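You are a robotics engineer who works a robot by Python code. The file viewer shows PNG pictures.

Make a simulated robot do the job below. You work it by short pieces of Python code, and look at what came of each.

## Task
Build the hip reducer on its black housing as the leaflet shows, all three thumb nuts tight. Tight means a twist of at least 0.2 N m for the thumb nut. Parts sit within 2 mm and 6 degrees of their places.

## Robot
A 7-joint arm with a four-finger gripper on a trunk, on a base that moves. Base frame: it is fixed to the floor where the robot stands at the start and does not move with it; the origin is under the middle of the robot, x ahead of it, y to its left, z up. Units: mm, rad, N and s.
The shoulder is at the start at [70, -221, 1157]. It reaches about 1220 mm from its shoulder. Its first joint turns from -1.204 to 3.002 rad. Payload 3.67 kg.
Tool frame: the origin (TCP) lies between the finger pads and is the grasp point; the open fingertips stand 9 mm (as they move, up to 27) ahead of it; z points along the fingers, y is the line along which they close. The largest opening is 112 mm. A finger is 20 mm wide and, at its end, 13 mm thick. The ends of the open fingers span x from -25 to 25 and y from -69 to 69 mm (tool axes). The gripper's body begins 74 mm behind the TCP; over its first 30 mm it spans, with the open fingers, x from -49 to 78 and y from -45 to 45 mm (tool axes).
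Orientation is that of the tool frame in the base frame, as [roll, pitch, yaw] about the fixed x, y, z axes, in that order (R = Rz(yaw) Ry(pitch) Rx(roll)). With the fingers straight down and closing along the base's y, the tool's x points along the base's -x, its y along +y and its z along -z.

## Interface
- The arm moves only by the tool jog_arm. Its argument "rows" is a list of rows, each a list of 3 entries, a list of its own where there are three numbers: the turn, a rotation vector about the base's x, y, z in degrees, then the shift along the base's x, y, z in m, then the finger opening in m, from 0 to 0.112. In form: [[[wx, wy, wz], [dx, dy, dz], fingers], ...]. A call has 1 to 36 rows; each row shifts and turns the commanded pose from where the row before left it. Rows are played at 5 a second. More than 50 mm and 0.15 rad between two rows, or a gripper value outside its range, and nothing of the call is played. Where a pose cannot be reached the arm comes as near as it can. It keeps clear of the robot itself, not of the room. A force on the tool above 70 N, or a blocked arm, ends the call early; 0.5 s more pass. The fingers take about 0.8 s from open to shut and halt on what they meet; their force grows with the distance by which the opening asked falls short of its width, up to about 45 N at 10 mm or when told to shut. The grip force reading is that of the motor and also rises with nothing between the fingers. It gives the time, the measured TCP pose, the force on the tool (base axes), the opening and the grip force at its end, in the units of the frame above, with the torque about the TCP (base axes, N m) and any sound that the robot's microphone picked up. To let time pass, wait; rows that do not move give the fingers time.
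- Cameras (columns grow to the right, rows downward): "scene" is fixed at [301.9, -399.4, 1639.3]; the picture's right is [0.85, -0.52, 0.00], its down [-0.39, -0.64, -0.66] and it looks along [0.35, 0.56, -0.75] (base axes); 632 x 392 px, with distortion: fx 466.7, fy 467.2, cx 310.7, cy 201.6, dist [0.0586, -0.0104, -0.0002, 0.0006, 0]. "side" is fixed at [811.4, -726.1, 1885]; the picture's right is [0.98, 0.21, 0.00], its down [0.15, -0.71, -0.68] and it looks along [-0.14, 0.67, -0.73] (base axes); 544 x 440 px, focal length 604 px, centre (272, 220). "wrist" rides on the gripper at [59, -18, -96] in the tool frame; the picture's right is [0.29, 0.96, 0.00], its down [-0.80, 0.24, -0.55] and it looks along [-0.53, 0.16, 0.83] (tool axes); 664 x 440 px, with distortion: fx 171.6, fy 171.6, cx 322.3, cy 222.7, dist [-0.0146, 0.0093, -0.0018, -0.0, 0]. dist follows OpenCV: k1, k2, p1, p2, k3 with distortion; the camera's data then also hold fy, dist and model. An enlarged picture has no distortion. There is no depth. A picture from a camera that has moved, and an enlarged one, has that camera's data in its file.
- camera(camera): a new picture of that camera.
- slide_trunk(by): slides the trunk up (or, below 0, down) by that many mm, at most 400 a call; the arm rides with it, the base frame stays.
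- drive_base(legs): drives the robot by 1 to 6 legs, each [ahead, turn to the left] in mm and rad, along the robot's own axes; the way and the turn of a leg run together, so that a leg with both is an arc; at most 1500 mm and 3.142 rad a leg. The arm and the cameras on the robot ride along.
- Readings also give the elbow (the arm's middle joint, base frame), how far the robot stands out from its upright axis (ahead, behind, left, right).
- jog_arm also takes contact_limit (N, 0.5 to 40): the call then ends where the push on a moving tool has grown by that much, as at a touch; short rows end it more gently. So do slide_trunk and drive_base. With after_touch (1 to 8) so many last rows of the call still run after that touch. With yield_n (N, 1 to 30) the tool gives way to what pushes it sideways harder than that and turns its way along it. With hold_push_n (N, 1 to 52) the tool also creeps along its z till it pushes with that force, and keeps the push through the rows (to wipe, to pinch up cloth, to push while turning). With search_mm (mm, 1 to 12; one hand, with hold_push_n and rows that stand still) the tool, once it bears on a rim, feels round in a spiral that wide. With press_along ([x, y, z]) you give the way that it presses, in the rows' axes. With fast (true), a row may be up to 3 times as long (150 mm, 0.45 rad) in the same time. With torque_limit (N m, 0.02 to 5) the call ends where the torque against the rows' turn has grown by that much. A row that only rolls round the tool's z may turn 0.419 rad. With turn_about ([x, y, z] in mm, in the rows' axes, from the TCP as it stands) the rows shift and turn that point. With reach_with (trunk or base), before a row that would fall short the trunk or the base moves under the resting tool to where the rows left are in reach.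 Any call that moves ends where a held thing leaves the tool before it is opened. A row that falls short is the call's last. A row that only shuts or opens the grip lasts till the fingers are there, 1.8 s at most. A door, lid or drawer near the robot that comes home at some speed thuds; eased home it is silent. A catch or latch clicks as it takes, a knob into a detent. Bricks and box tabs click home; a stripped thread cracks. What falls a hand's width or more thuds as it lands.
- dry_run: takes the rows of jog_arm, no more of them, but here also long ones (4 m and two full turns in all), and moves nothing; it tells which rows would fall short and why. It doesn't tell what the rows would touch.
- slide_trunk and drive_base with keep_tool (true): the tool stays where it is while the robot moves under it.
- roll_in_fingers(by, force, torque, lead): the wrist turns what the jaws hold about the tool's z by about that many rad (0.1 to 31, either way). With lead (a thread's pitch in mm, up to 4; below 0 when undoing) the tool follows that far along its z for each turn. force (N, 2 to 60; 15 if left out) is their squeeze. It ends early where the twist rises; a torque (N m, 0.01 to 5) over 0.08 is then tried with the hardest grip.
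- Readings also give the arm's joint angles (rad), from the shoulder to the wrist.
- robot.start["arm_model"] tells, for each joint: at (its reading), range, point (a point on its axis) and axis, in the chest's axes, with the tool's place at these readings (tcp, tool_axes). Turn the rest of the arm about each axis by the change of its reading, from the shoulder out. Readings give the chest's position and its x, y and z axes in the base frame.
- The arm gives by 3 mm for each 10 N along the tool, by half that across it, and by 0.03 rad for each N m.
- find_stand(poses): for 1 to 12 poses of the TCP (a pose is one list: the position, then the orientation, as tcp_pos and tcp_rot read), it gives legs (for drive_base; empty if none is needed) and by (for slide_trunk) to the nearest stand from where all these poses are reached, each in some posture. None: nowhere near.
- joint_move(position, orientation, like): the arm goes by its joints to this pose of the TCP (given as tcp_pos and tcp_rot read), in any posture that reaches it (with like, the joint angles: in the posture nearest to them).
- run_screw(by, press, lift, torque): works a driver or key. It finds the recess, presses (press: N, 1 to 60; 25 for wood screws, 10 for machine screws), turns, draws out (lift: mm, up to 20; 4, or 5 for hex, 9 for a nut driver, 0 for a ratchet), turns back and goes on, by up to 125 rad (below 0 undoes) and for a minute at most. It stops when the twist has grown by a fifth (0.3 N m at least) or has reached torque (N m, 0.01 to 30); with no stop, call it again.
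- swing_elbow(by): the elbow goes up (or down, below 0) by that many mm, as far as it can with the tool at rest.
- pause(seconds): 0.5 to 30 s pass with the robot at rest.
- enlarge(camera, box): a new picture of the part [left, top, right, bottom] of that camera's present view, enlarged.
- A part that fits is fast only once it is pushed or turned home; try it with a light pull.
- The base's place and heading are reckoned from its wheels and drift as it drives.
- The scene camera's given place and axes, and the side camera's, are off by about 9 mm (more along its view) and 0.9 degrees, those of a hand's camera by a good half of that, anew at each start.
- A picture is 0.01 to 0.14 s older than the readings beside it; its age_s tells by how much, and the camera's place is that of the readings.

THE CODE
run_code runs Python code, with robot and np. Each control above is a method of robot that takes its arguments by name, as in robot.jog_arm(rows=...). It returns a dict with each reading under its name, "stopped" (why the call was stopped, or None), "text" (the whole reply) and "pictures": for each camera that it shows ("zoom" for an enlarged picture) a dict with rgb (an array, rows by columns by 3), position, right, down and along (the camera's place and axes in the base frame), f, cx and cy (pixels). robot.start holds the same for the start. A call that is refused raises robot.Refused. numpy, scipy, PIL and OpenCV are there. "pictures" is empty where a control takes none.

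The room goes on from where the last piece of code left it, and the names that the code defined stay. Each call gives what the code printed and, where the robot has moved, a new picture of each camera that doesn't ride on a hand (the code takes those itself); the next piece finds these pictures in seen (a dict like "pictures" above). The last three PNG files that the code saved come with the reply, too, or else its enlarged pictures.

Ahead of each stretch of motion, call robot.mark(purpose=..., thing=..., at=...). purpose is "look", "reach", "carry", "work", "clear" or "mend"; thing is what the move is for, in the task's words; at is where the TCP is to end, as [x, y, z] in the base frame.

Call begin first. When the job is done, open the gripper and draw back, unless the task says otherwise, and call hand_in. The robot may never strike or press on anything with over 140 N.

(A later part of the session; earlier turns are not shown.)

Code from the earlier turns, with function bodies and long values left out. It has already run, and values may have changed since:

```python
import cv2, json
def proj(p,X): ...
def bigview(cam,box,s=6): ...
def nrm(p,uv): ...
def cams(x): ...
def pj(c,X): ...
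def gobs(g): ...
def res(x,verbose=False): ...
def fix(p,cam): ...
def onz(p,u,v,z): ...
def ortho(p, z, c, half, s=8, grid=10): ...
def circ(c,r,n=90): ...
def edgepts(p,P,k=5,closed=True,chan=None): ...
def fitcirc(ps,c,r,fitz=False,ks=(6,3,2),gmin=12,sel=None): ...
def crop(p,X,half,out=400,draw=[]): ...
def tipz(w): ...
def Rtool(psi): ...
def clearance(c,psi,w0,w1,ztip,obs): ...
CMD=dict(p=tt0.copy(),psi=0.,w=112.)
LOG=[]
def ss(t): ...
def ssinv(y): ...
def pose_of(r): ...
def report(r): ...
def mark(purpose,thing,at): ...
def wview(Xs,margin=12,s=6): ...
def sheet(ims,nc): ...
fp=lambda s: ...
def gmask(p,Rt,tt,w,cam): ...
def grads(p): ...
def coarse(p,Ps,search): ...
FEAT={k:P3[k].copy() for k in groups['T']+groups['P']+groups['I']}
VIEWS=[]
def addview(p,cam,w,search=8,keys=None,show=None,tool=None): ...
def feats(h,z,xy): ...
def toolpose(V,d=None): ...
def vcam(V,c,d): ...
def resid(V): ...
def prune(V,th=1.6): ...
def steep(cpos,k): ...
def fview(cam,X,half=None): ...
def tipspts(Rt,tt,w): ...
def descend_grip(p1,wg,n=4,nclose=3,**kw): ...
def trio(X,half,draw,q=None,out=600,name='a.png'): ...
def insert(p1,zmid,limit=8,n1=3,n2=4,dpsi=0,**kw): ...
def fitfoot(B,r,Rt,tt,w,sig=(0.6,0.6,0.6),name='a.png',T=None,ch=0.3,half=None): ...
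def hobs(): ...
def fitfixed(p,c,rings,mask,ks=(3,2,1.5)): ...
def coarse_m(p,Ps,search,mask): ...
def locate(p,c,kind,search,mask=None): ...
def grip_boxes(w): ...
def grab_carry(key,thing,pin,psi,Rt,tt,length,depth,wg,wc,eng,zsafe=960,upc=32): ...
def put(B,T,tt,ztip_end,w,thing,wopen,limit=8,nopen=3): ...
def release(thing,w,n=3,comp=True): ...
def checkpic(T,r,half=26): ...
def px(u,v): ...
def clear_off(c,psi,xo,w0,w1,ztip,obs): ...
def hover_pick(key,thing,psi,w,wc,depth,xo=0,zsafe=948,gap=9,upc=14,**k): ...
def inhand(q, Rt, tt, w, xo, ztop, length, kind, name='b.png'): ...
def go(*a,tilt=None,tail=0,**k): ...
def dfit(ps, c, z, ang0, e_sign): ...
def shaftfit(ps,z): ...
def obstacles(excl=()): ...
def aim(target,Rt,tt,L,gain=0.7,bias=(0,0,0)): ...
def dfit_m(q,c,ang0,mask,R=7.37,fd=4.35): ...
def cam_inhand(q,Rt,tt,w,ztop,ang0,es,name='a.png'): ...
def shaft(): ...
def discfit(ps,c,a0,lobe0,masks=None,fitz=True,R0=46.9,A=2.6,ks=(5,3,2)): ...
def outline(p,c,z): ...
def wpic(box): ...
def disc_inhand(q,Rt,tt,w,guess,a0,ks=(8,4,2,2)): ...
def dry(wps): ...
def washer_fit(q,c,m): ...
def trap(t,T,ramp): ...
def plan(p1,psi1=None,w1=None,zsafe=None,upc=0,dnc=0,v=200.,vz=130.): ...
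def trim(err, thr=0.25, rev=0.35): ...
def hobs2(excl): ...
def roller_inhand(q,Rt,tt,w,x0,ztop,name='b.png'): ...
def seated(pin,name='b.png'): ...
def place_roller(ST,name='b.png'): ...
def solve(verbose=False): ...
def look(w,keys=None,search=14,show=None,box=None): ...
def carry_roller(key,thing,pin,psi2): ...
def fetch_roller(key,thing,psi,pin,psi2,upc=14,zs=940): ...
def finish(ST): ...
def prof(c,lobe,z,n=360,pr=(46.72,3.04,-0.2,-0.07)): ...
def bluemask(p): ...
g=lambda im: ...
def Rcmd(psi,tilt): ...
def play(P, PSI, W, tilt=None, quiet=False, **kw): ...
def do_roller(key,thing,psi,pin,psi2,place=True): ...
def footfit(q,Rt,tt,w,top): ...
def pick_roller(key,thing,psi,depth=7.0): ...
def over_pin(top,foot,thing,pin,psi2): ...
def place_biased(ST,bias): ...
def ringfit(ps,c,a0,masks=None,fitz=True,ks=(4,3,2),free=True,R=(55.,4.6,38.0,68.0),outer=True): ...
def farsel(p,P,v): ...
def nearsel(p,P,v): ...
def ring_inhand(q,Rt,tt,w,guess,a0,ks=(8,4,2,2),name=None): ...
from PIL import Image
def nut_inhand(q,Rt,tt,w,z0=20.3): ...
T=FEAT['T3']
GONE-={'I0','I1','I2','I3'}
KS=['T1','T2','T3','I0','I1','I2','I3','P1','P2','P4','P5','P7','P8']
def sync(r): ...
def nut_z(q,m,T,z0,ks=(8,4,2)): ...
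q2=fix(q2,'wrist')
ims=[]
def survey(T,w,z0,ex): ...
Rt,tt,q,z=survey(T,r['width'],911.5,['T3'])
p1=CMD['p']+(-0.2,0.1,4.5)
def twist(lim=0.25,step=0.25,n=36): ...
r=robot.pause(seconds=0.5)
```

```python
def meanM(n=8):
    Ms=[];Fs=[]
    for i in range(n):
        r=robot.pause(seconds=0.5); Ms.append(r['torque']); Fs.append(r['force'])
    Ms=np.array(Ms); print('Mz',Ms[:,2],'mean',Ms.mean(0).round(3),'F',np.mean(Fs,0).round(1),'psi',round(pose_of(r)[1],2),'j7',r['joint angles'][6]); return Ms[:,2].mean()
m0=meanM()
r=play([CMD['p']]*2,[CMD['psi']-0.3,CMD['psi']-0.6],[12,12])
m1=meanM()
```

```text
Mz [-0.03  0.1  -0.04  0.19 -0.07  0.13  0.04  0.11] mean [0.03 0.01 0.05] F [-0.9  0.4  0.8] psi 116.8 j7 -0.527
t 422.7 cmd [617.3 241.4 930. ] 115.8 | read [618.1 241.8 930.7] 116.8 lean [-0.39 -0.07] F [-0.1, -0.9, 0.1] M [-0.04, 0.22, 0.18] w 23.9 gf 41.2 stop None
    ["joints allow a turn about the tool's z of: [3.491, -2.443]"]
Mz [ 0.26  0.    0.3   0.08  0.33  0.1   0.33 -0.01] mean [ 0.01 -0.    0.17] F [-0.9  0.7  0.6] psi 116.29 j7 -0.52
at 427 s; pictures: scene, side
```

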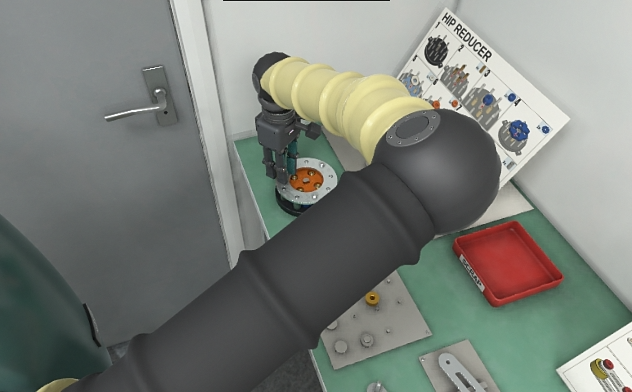

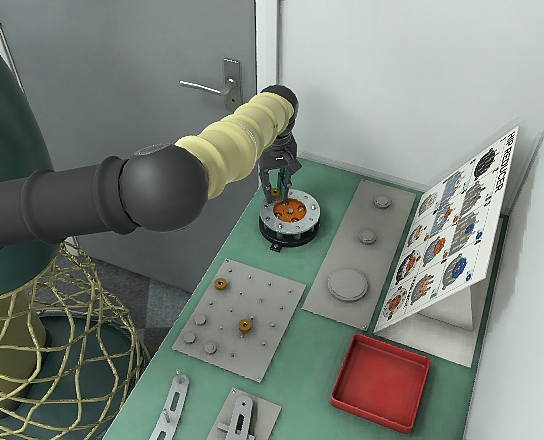

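```python
r=play([CMD['p']]*2,[CMD['psi']-0.4,CMD['psi']-0.8],[12,12])
m2=meanM()
```

```text
t 427.4 cmd [617.3 241.4 930. ] 115.0 | read [618.1 241.7 930.7] 116.0 lean [-0.39 -0.06] F [0.5, 0.9, -0.3] M [-0.02, -0.03, 0.37] w 23.9 gf 41.1 stop None
    ["joints allow a turn about the tool's z of: [3.491, -2.443]"]
Mz [0.36 0.18 0.34 0.03 0.29 0.07 0.25 0.22] mean [0.01 0.01 0.22] F [-0.8  0.2  0.7] psi 115.6 j7 -0.506
at 431 s; pictures: scene, side
```

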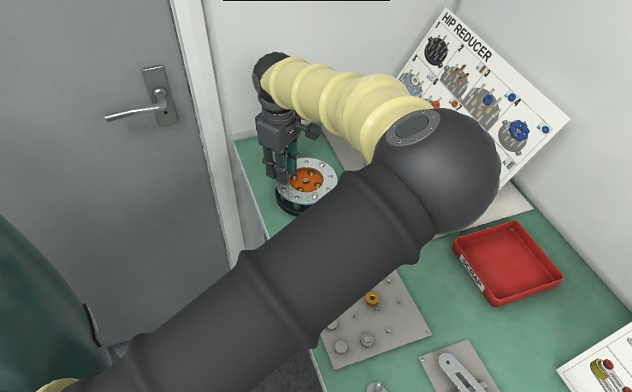

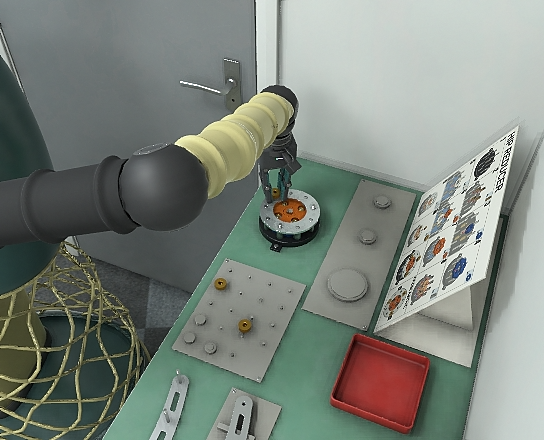

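```python
r=play([CMD['p']]*4,[CMD['psi']-0.5*i for i in range(1,5)],[12]*4)
m3=meanM()
```

```text
t 432.5 cmd [617.3 241.4 930. ] 113.0 | read [618.2 241.7 930.7] 114.17 lean [-0.37 -0.1 ] F [-1.6, -1.5, 0.0] M [0.02, 0.0, 0.49] w 23.9 gf 42.0 stop None
    ["joints allow a turn about the tool's z of: [3.316, -2.618]"]
Mz [0.32 0.28 0.23 0.32 0.08 0.26 0.17 0.14] mean [-0.03  0.06  0.23] F [-2.3 -2.8  0.4] psi 113.59 j7 -0.475
at 437 s; pictures: scene, side
```

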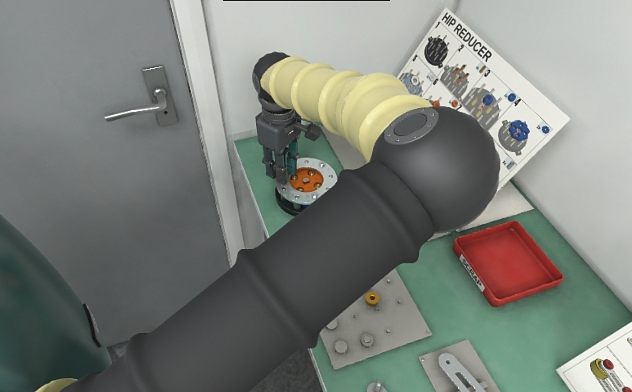

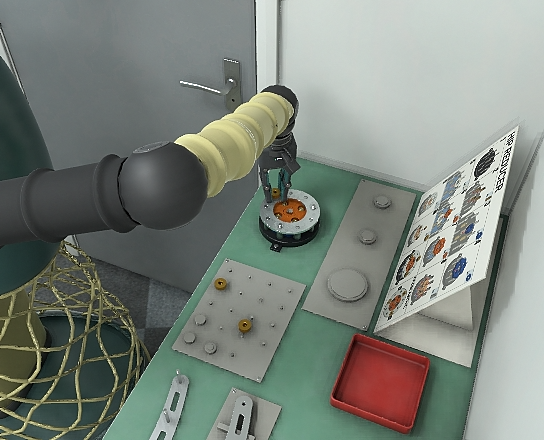

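```python
from scipy.ndimage import map_coordinates, gaussian_filter1d
def unwrap_nut(q,T,z,r0=11,r1=14.5,dz=0):
    a=np.radians(np.arange(0,360,0.25)); rr=np.linspace(r0,r1,70)
    X=np.stack([T[0]+rr[:,None]*np.cos(a),T[1]+rr[:,None]*np.sin(a),np.full((70,len(a)),z+dz)],-1)
    uv=proj(q,X.reshape(-1,3)).reshape(70,len(a),2).astype(np.float32)
    return cv2.remap(q['rgb'],uv[...,0],uv[...,1],cv2.INTER_CUBIC)
qa=q; za=z
Rt,tt,qb,zb=survey(T,23.9,911.4,['T3'])
rows=[unwrap_nut(qa,T,za),unwrap_nut(qb,T,zb),unwrap_nut(qa,T,za,dz=-10),unwrap_nut(qb,T,zb,dz=-10)]
Image.fromarray(np.vstack([cv2.resize(g(x),(1440,140)) for x in rows])).save('b.png')
```

```text
n 7 rms 0.44 tool [617.45 241.01 929.92] -cmd [ 0.15 -0.39 -0.08] rot err [-0.05  0.48  0.51] | vis-read [-0.46 -0.01 -0.61]
dict_keys(['T1', 'T2', 'I0', 'I1', 'I3', 'P4', 'P8'])
nut top z 911.29 med res 0.51 [17, 25, 11]
at 437 s; pictures: a.png, b.png
```

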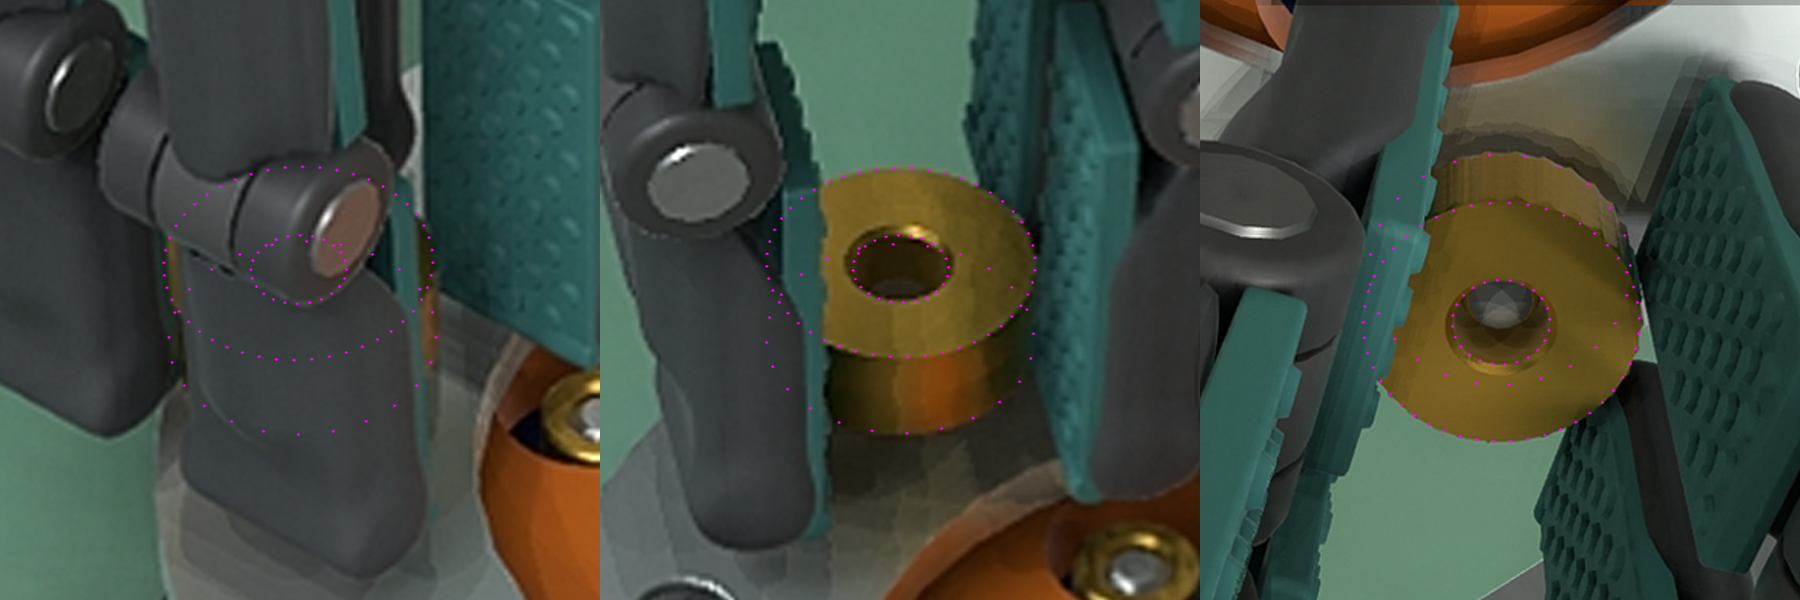

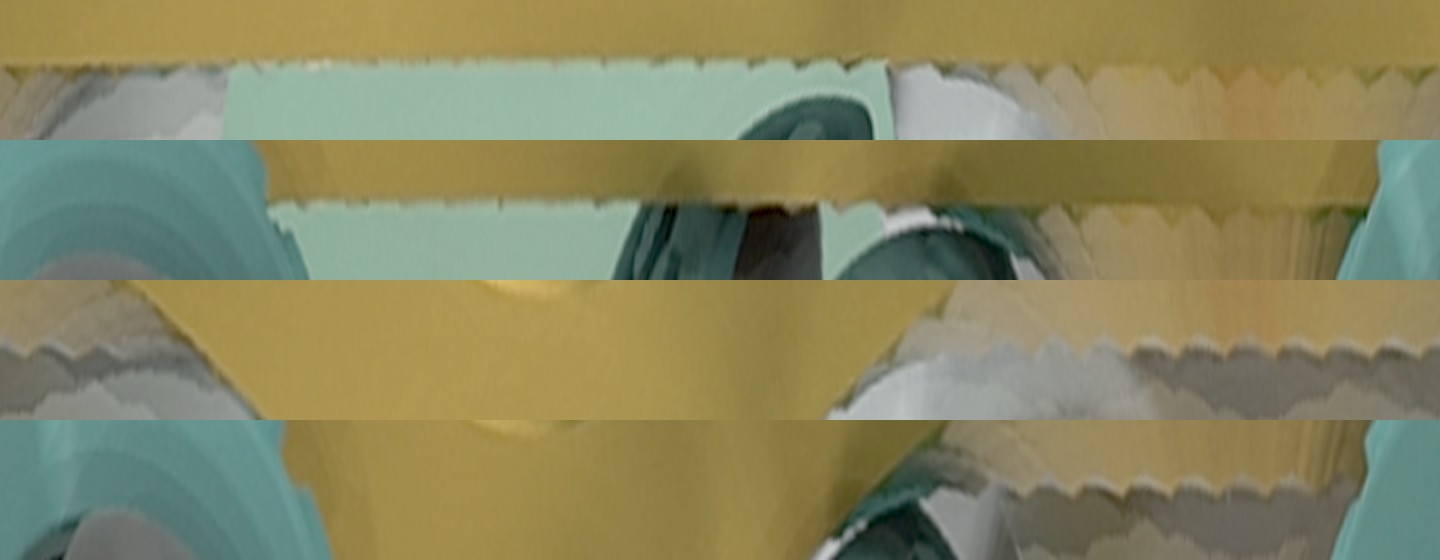

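```python
def knurl_phase(q,T,z,dz,a0,a1,r0=12.2,r1=13.3):
    im=unwrap_nut(q,T,z,r0,r1,dz).astype(float); s=(im[...,0]-im[...,2]).mean(0); s=s-gaussian_filter1d(s,30,mode='wrap')
    a=np.arange(0,360,0.25); w=((a-a0)%360<=(a1-a0))*np.sin(np.pi*((a-a0)%360)/(a1-a0))**2
    c=(s*w*np.exp(-1j*30*np.radians(a))).sum()/w.sum(); return round(-np.degrees(np.angle(c))/30,2),round(abs(c),2)
for nm,(dz,a0,a1) in dict(bottom=(-10,284,332),far=(0,80,156)).items():
    print(nm,knurl_phase(qa,T,za,dz,a0,a1),knurl_phase(qb,T,zb,dz,a0,a1))
```

```text
bottom (np.float64(-5.85), np.float64(5.06)) (np.float64(4.29), np.float64(3.86))
far (np.float64(-4.73), np.float64(0.55)) (np.float64(5.49), np.float64(0.56))
at 437 s; pictures: none, as the robot has not moved
```

```python
r=play([CMD['p']]*6,[CMD['psi']-8*i/6 for i in range(1,7)],[12]*6)
m4=meanM()
Rt,tt,qc,zc=survey(T,23.9,911.4,['T3'])
for nm,(dz,a0,a1) in dict(bottom=(-10,276,324),far=(0,72,148)).items():
    print(nm,knurl_phase(qb,T,zb,dz,a0,a1),knurl_phase(qc,T,zc,dz,a0,a1))
```

```text
t 438.6 cmd [617.3 241.4 930. ] 105.0 | read [618.2 241.6 930.7] 105.97 lean [-0.45 -0.01] F [-0.9, 1.8, -5.2] M [0.0, -0.08, 0.16] w 23.9 gf 42.5 stop None
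    ["joints allow a turn about the tool's z of: [3.316, -2.618]"]
Mz [0.17 0.16 0.34 0.28 0.26 0.15 0.03 0.02] mean [ 0.02 -0.04  0.18] F [-1.3 -0.1 -3.8] psi 105.74 j7 -0.342
n 9 rms 0.34 tool [617.45 241.08 929.89] -cmd [ 0.15 -0.32 -0.11] rot err [-0.13  0.5   0.63] | vis-read [0.46 0.49 0.43]
dict_keys(['T1', 'T2', 'I0', 'I1', 'I3', 'P2', 'P4', 'P7', 'P8'])
nut top z 911.3 med res 0.49 [18, 27, 12]
bottom (np.float64(4.17), np.float64(4.0)) (np.float64(2.8), np.float64(4.4))
far (np.float64(5.26), np.float64(0.54)) (np.float64(4.27), np.float64(0.41))
at 443 s; pictures: scene, side, a.png
```

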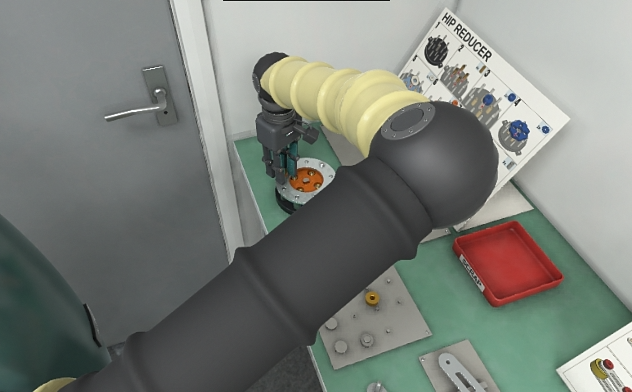

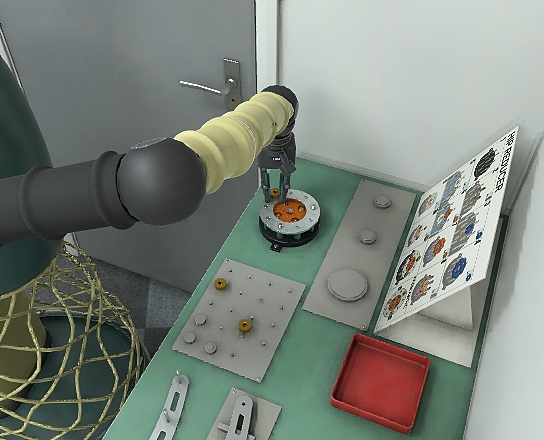

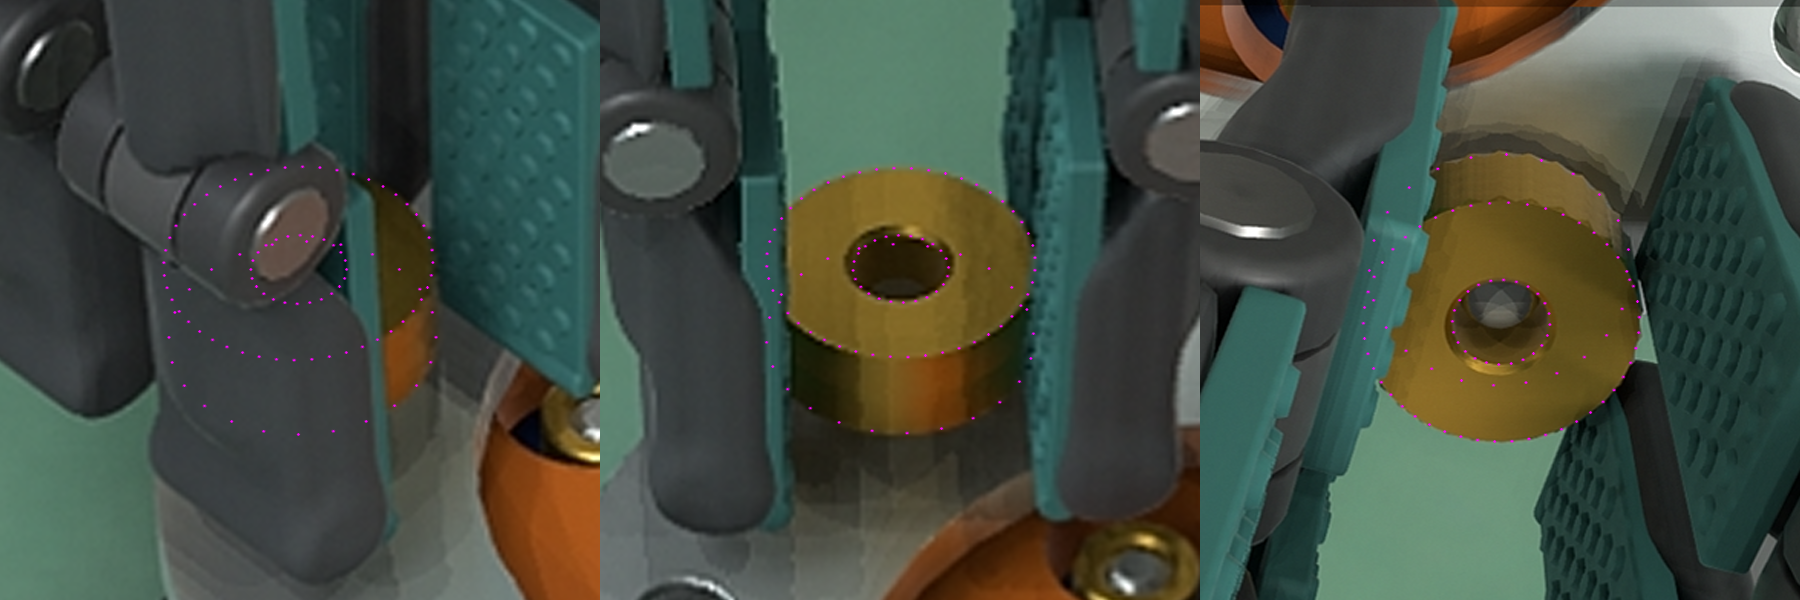

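```python
CMD['psi']=106.0; CMD['tilt']=np.array([0.1,0.35])
p=CMD['p'].copy()
mark('clear','thumb nut',p+(0,0,17))
r=play([p,p,p+(0,0,2),p+(0,0,9),p+(0,0,17)],[106]*5,[26,35,36,36,36])
Rt,tt,q=hover_pick('n2','thumb nut',85,36,23,6.0,zsafe=950,gap=8,upc=0,tail=2)
ps=trio(FEAT['n2']-(0,0,4),32,[circ(FEAT['n2'],12.5,36),circ(FEAT['n2']-(0,0,10),12.5,36),circ(FEAT['n2']-(0,0,0.9),4.45,18)],q)
```

```text
t 445.3 cmd [617.3 241.4 947. ] 106.0 | read [616.5 241.8 948.4] 105.4 lean [-0.1  -0.21] F [0.3, -0.3, 0.8] M [0.03, -0.01, 0.04] w 36.4 gf 0.0 stop None
    ["joints allow a turn about the tool's z of: [3.142, -2.618]"]
t 448.2 cmd [553.37  -4.8  902.94] 85.0 | read [553.7  -3.5 901.8] 84.2 lean [-0.25 -0.38] F [0.3, -0.1, 0.1] M [0.02, 0.0, 0.04] w 36.4 gf 0.0 stop None
    ["joints allow a turn about the tool's z of: [4.014, -2.967]"]
n 1 rms 0.09 tool [553.36  -4.35 901.86] -cmd [-0.01  0.45 -1.09] rot err [-0.36  0.24 -0.76] | vis-read [-0.95 -0.66 -0.22]
tip-b [-0.13  0.28  6.91]
at 448 s; pictures: scene, side, a.png
```

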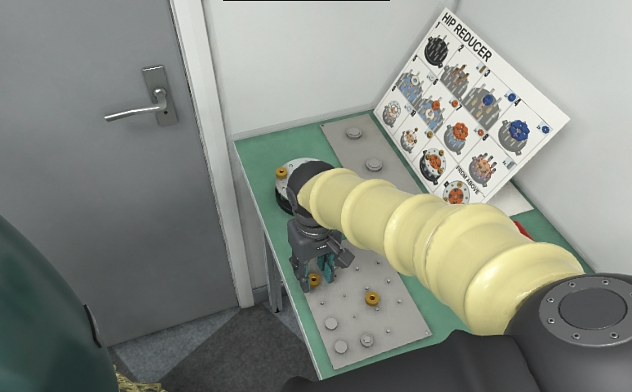

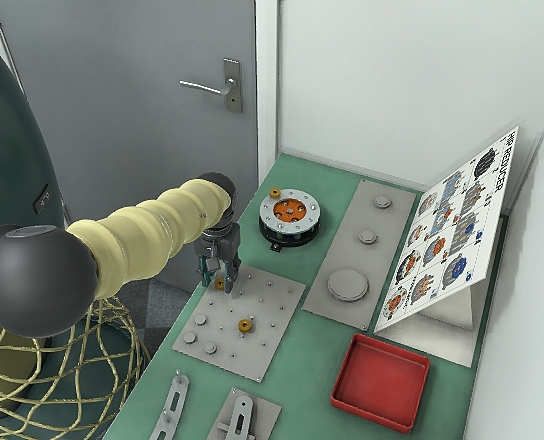

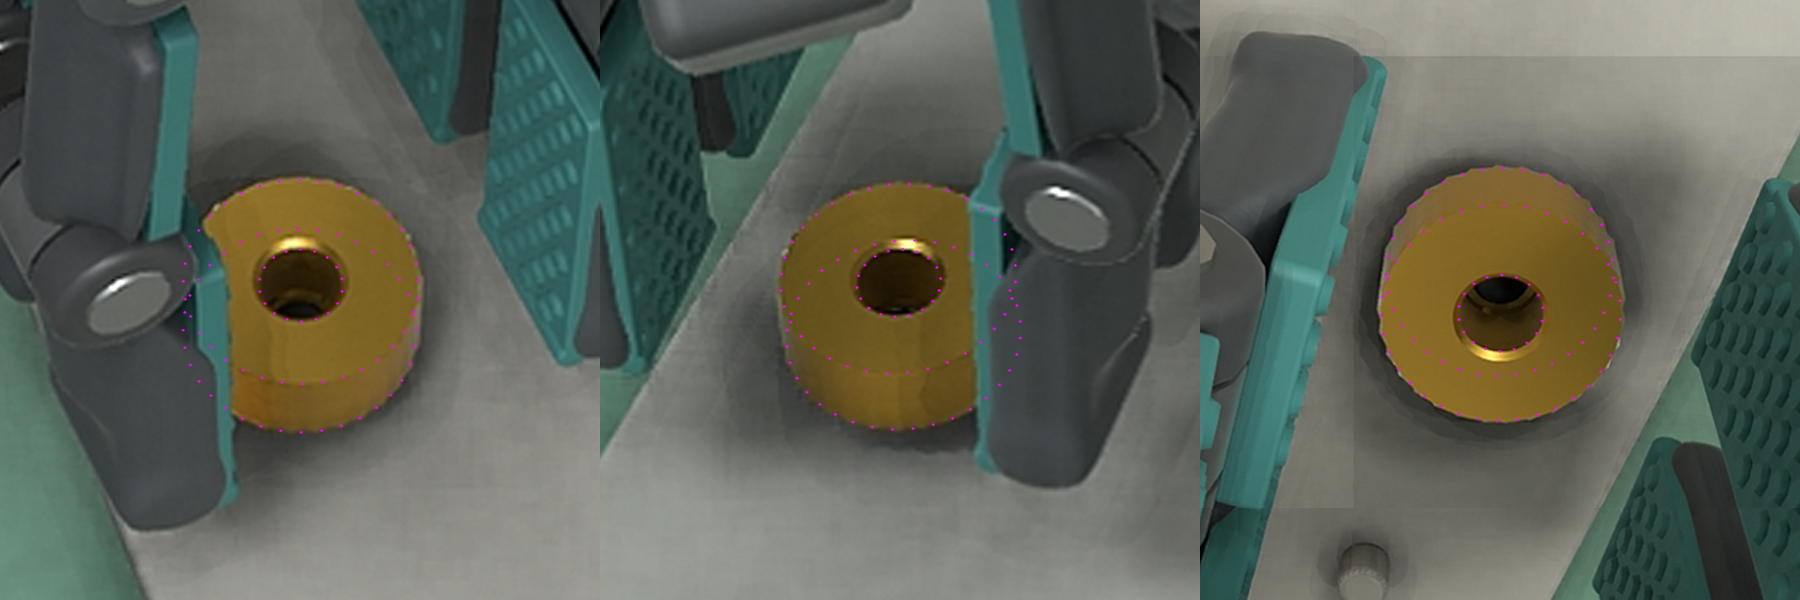

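```python
z0=meanM(10)
CMD['tilt']=np.array([-0.25,0.25])
e=tt+Rt@np.array([0,0,tipz(23)])-FEAT['n2']; d=trim(e)
p1=CMD['p']+(d[0],d[1],-(e[2]+6.7))
r=descend_grip(p1,12,n=4,nclose=3)
Rt,tt,q=look(r['width'],keys=['n3'],box=(250,150,420,260))
v,C,it=nut_inhand(q,Rt,tt,r['width'])
trio(FEAT['n2']-(0,0,4),28,C,q);
```

```text
Mz [-0.01 -0.02 -0.01  0.    0.01  0.   -0.04 -0.04 -0.01  0.01] mean [ 0.01 -0.01 -0.01] F [ 0.  -0.   0.2] psi 84.2 j7 0.052
t 455.3 cmd [553.4   -4.87 889.33] 85.0 | read [554.3  -3.5 888.8] 84.32 lean [-0.02  0.12] F [-0.2, 0.5, 0.0] M [0.01, 0.0, 0.01] w 23.3 gf 41.4 stop None
    ["joints allow a turn about the tool's z of: [4.014, -2.967]"]
n 0 rms 0 tool [553.96  -4.43 888.56] -cmd [ 0.56  0.44 -0.77] rot err [ 0.09  0.09 -0.74] | vis-read [0.34 0.93 0.24]
nut [554.22  -4.8  869.56] in tool [ 0.37 -0.32 19.  ] [17, 64, 16]
at 455 s; pictures: scene, side, a.png
```

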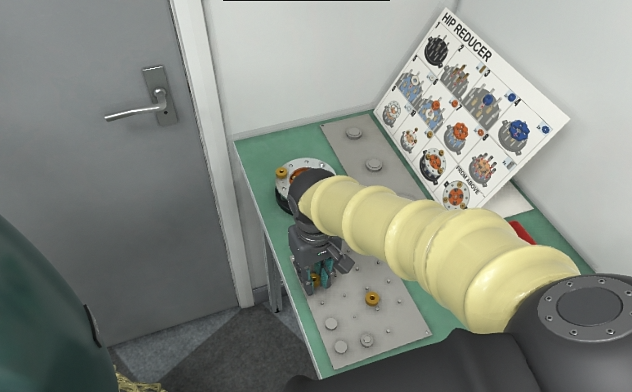

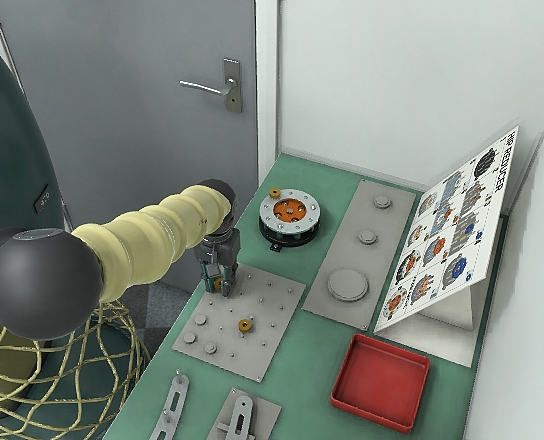

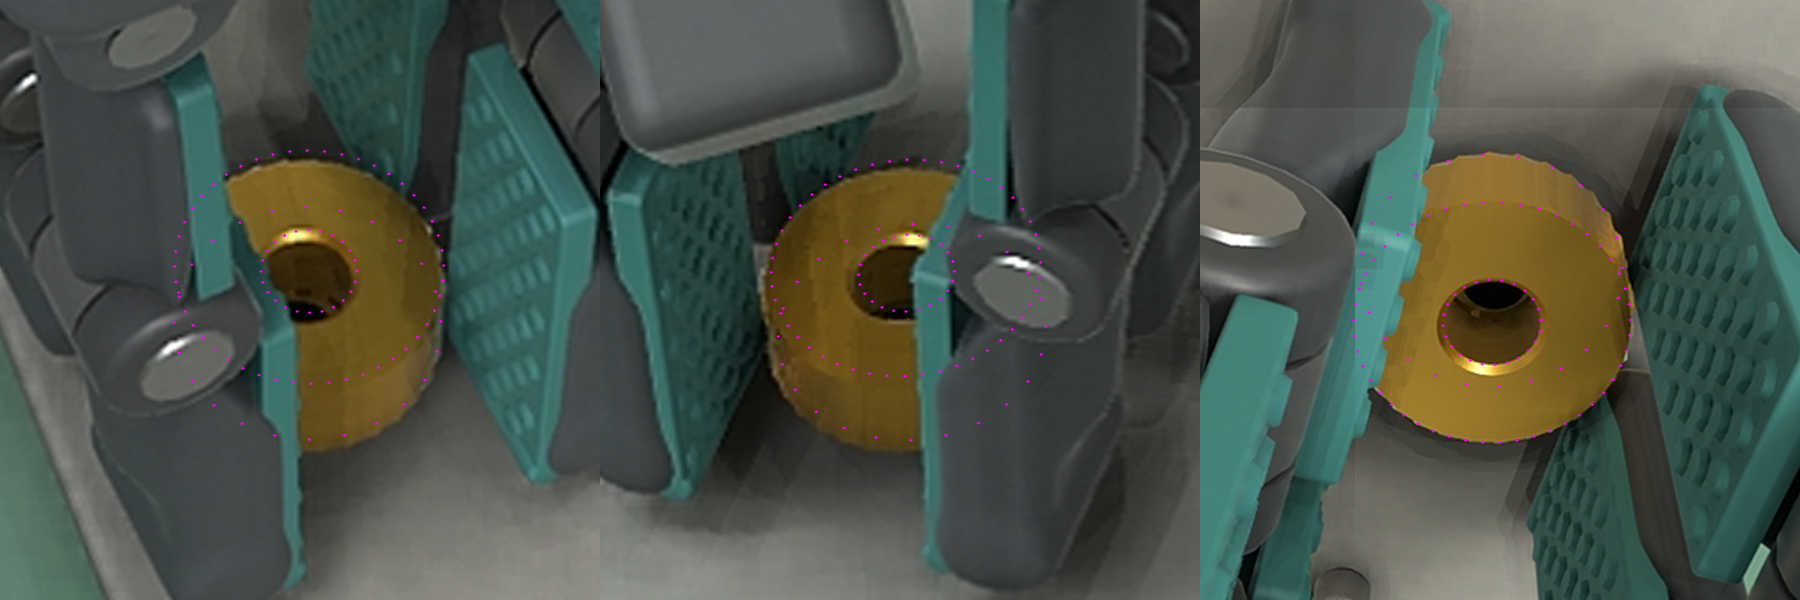

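```python
GONE|={'n2'}
T=FEAT['T2']; it=np.array([0.05,-0.22,19.6]); psi=85
pt=T+(0,0,15.2)-Rtool(psi)@it
mark('carry','thumb nut',pt-(0,0,5))
r=go(pt+(0,0,4),psi,12,zsafe=955,upc=14,dnc=6,v=170,vz=100,tail=2)
def lookT(T,w,ex):
    p0=fix(robot.camera(camera='wrist')['pictures']['wrist'],'wrist'); ks=[k for k in KS if k not in ex]
    uv=proj(p0,np.array([FEAT[k] for k in ks]+[T])); lo=np.clip(uv.min(0)-22,0,None); hi=np.minimum(uv.max(0)+22,[664,280])
    Rt,tt,q=look(w,keys=ks,box=(int(min(lo[0],295)),int(min(lo[1],180)),int(max(hi[0],360)),int(max(hi[1],250))),search=10); print(VIEWS[-1]['ob'].keys()); return Rt,tt,q
Rt,tt,q=lookT(T,r['width'],['T2','T3'])
v,C,it=nut_inhand(q,Rt,tt,r['width'],19.6); print('err',v-T)
trio(T+(0,0,8),28,C+[circ(T,3,16)],q);
```

```text
t 459.2 cmd [710.63 223.76 945.04] 85.0 | read [710.7 223.6 945.4] 84.32 lean [-0.02  0.12] F [-0.6, -0.6, -0.8] M [-0.01, 0.01, -0.03] w 23.3 gf 41.2 stop None
    ["joints allow a turn about the tool's z of: [3.491, -2.793]"]
n 6 rms 0.23 tool [710.36 223.12 945.43] -cmd [-0.27 -0.64  0.39] rot err [ 0.06  0.1  -0.73] | vis-read [ 0.25 -0.71  0.01]
dict_keys(['T1', 'I0', 'I2', 'I3', 'P7', 'P8'])
nut [710.43 223.04 925.85] in tool [ 0.09 -0.11 19.58] [16, 65, 14]
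err [-0.42 -0.65 19.61]
at 459 s; pictures: scene, side, a.png
```

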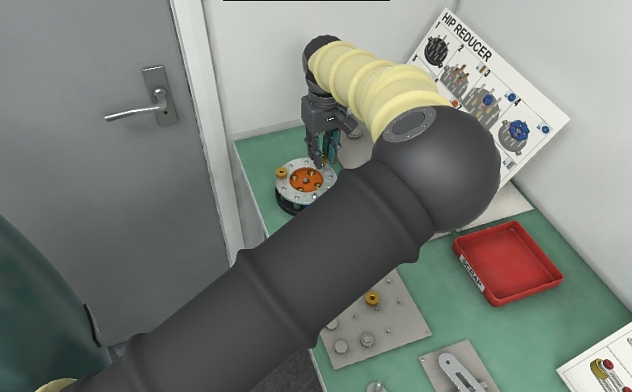

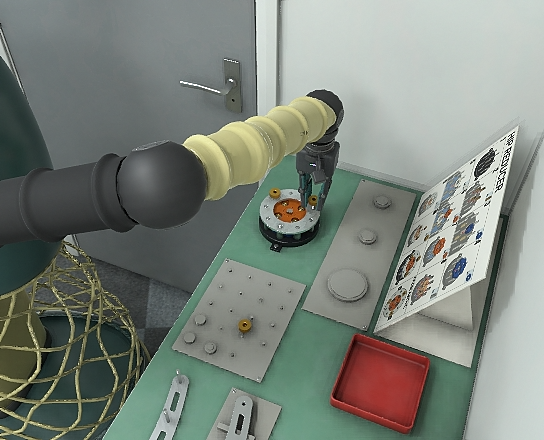

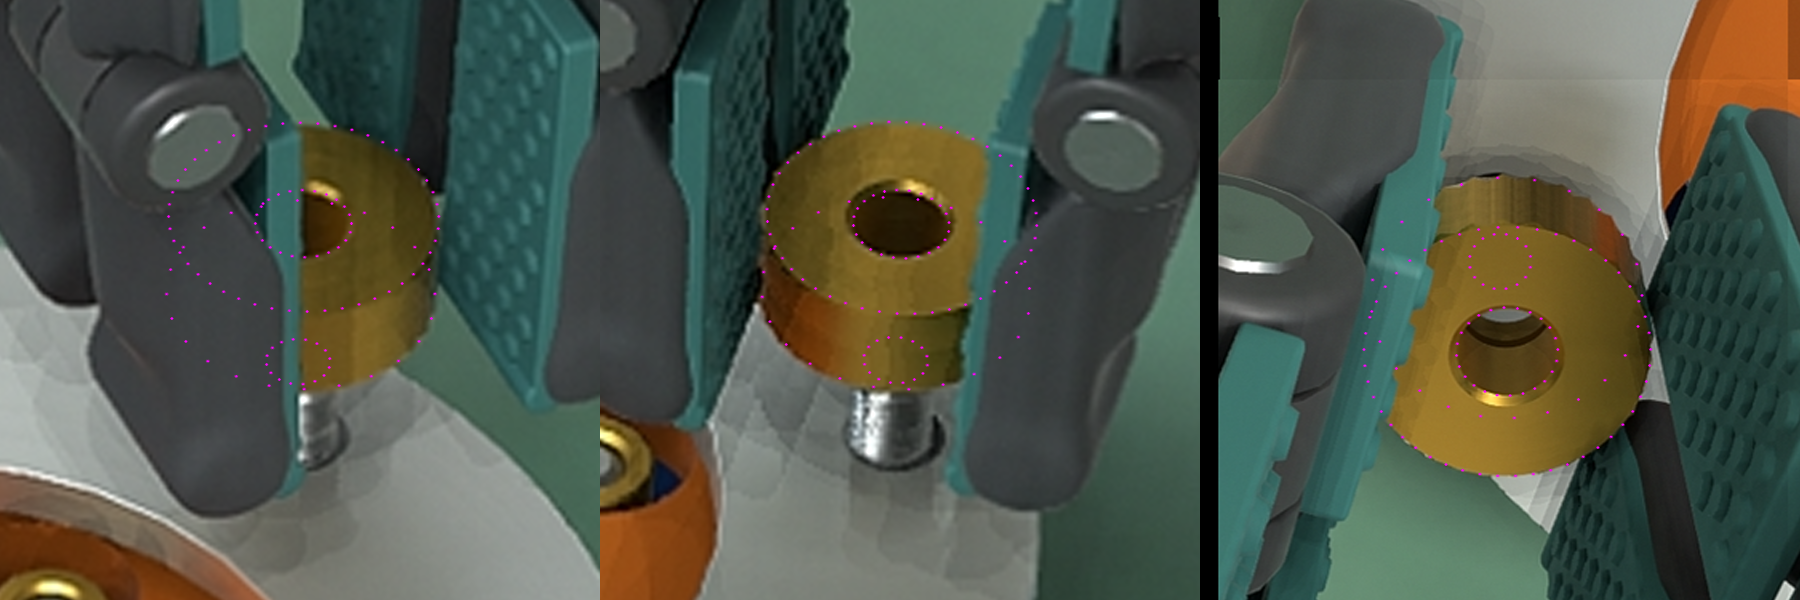

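```python
e=v-T; d=trim(e,rev=0.3); z_before=CMD['p'][2]
p1=CMD['p']+(d[0],d[1],916.7-v[2]-2.5)
r=insert(p1,CMD['p'][2]-3,limit=7,n1=2,n2=6)
Rt,tt,q=lookT(T,r['width'],['T2','T3'])
v,C,it=nut_inhand(q,Rt,tt,r['width'],19.6); print('err',v-T)
trio(T+(0,0,4),28,C+[circ(T,3,16)],q);
```

```text
t 461.6 cmd [710.89 224.16 933.39] 85.0 | read [710.9 224.2 937.2] 84.32 lean [-0.02  0.12] F [1.9, -1.5, 1.5] M [-0.03, 0.01, 0.0] w 23.3 gf 40.6 stop stopped in row 8: the force on the tool changed by as much as was asked; the commanded pose now lies on the row's line, as far along as the tool got
    ["joints allow a turn about the tool's z of: [3.316, -2.793]", "stopped in row 8: the force on the tool changed by as much as was asked; the commanded pose now lies on the row's line, as far along as the tool got"]
n 6 rms 0.25 tool [710.85 223.41 936.6 ] -cmd [-0.04 -0.75  3.2 ] rot err [ 0.03  0.03 -0.76] | vis-read [-1.    1.07  0.08]
dict_keys(['T1', 'I0', 'I2', 'I3', 'P7', 'P8'])
nut [711.02 223.31 916.94] in tool [ 0.09 -0.19 19.66] [17, 63, 13]
err [ 0.18 -0.38 10.69]
at 462 s; pictures: scene, side, a.png
```

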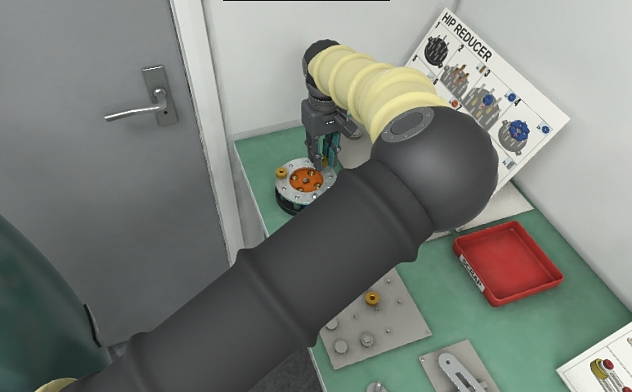

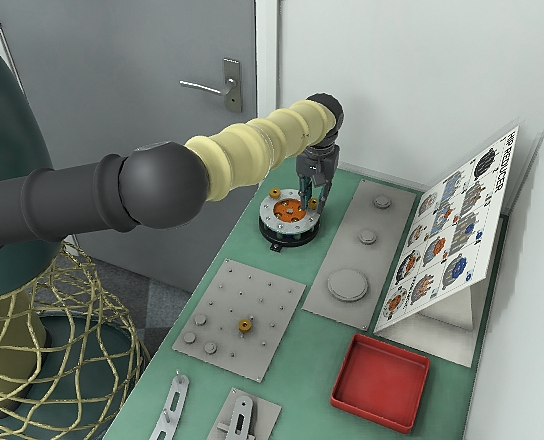

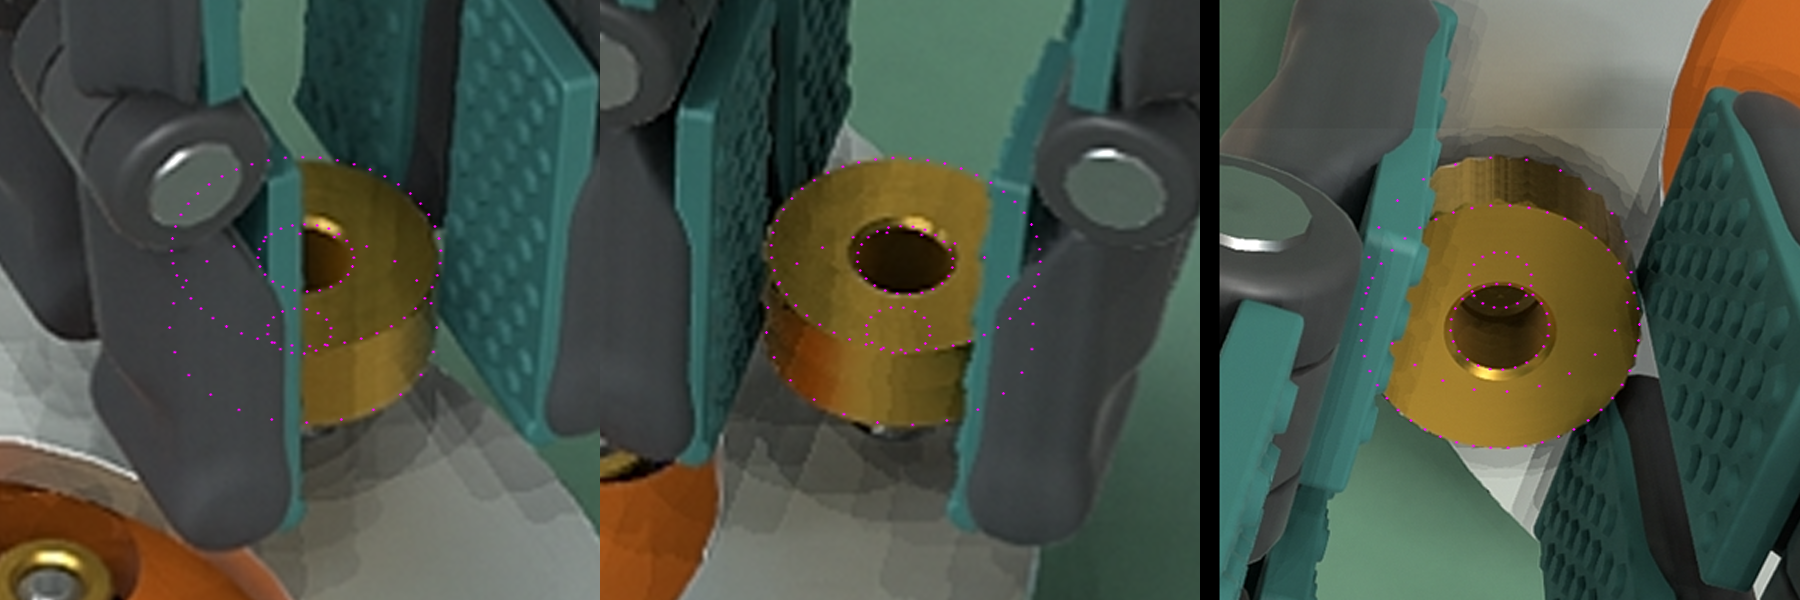

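```python
mark('work','thumb nut',(710.8,223.7,929))
r=robot.roll_in_fingers(by=31,force=15,torque=0.35,lead=1.0)
print(r['text'].split('chest axes')[1].split('\n')[1:]); sync(r); report(r)
Rt,tt,q,z=survey(T,r['width'],913.8,['T2','T3'])
```

```text
['fingers rolled: 15.097', 'strokes: 6']
t 522.2 cmd [711.5 224.5 931.7] 120.41 | read [711.5 224.5 931.7] 120.41 lean [ 0.27 -0.64] F [-0.4, 0.2, 0.3] M [-0.02, 0.01, 0.0] w 35.3 gf 0.0 stop None
    ['mean force: [-0.03, 0.05, -0.44]', 'fingers rolled: 15.097', 'strokes: 6']
n 4 rms 0.22 tool [711.07 223.69 932.17] -cmd [-0.43 -0.81  0.47] rot err [-0.69 -0.2  -0.08] | vis-read [ 0.19 -0.14 -1.32]
dict_keys(['T1', 'I0', 'P4', 'P8'])
nut top z 913.06 med res 0.37 [32, 29, 17]
at 522 s; pictures: scene, side, a.png
```

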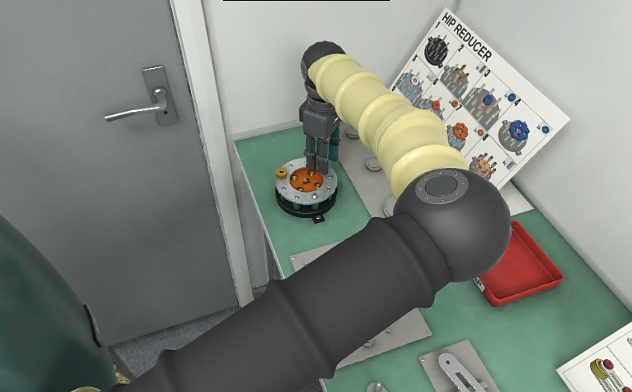

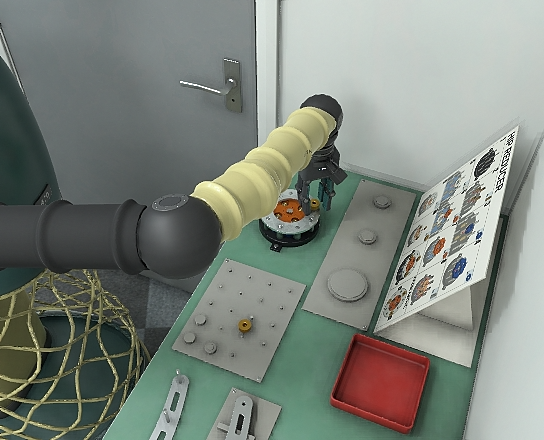

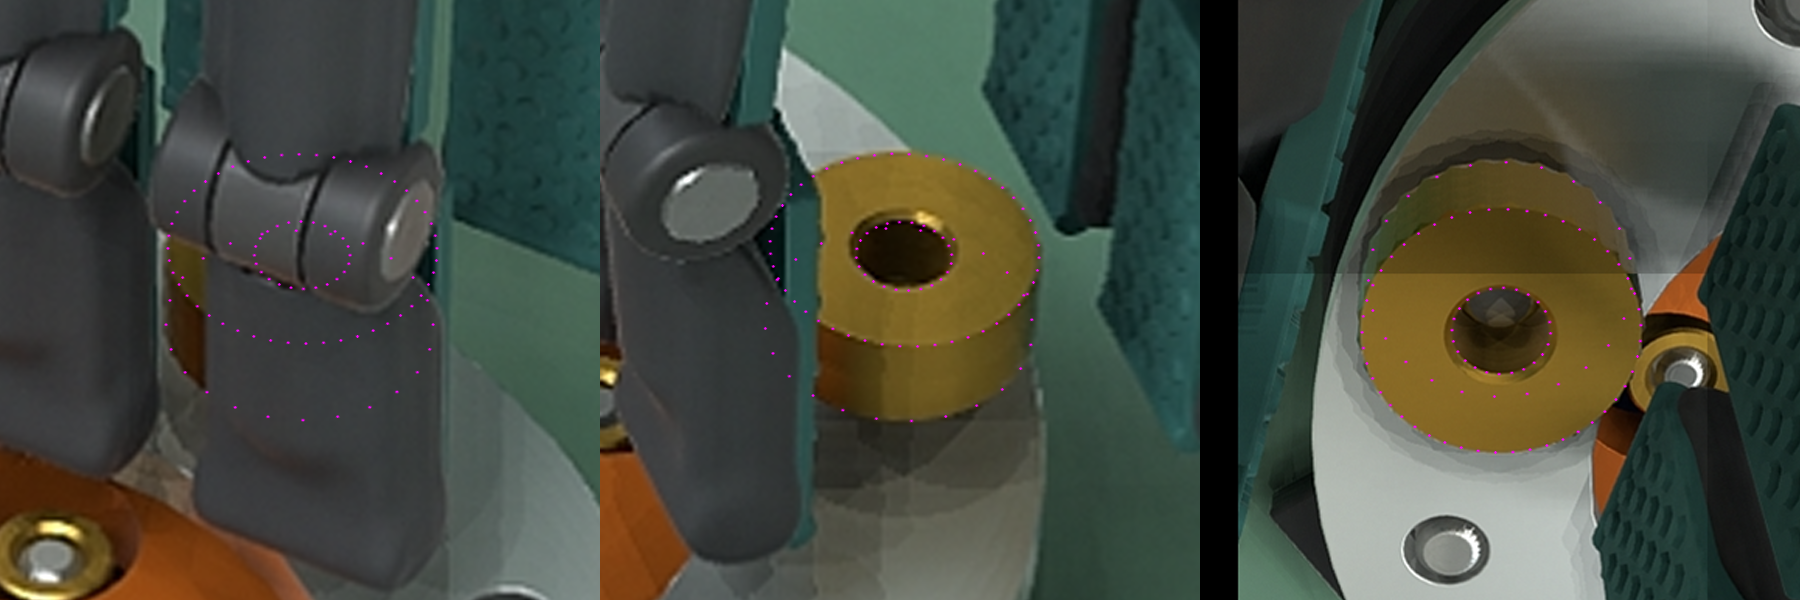

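```python
r=robot.roll_in_fingers(by=13,force=15,torque=0.35,lead=1.0)
sync(r); report(r)
Rt,tt,q,z=survey(T,r['width'],911.4,['T2','T3'])
```

```text
t 572.0 cmd [710.8 224.4 929.5] 55.78 | read [710.8 224.4 929.5] 55.78 lean [ 0.04 -0.72] F [-0.1, -0.3, -0.4] M [-0.01, 0.02, 0.02] w 35.3 gf 0.2 stop the twist at the wrist rose to the torque asked for
    ['mean force: [-0.02, 0.34, 0.19]', 'fingers rolled: 10.193', 'strokes: 6', 'stopped: the twist at the wrist rose to the torque asked for']
n 5 rms 0.31 tool [710.87 223.67 929.11] -cmd [ 0.07 -0.73 -0.39] rot err [-0.62 -0.07  0.04] | vis-read [-0.26  0.29 -0.58]
dict_keys(['T1', 'I0', 'I2', 'I3', 'P7'])
nut top z 911.28 med res 0.51 [34, 29, 19]
at 572 s; pictures: scene, side, a.png
```

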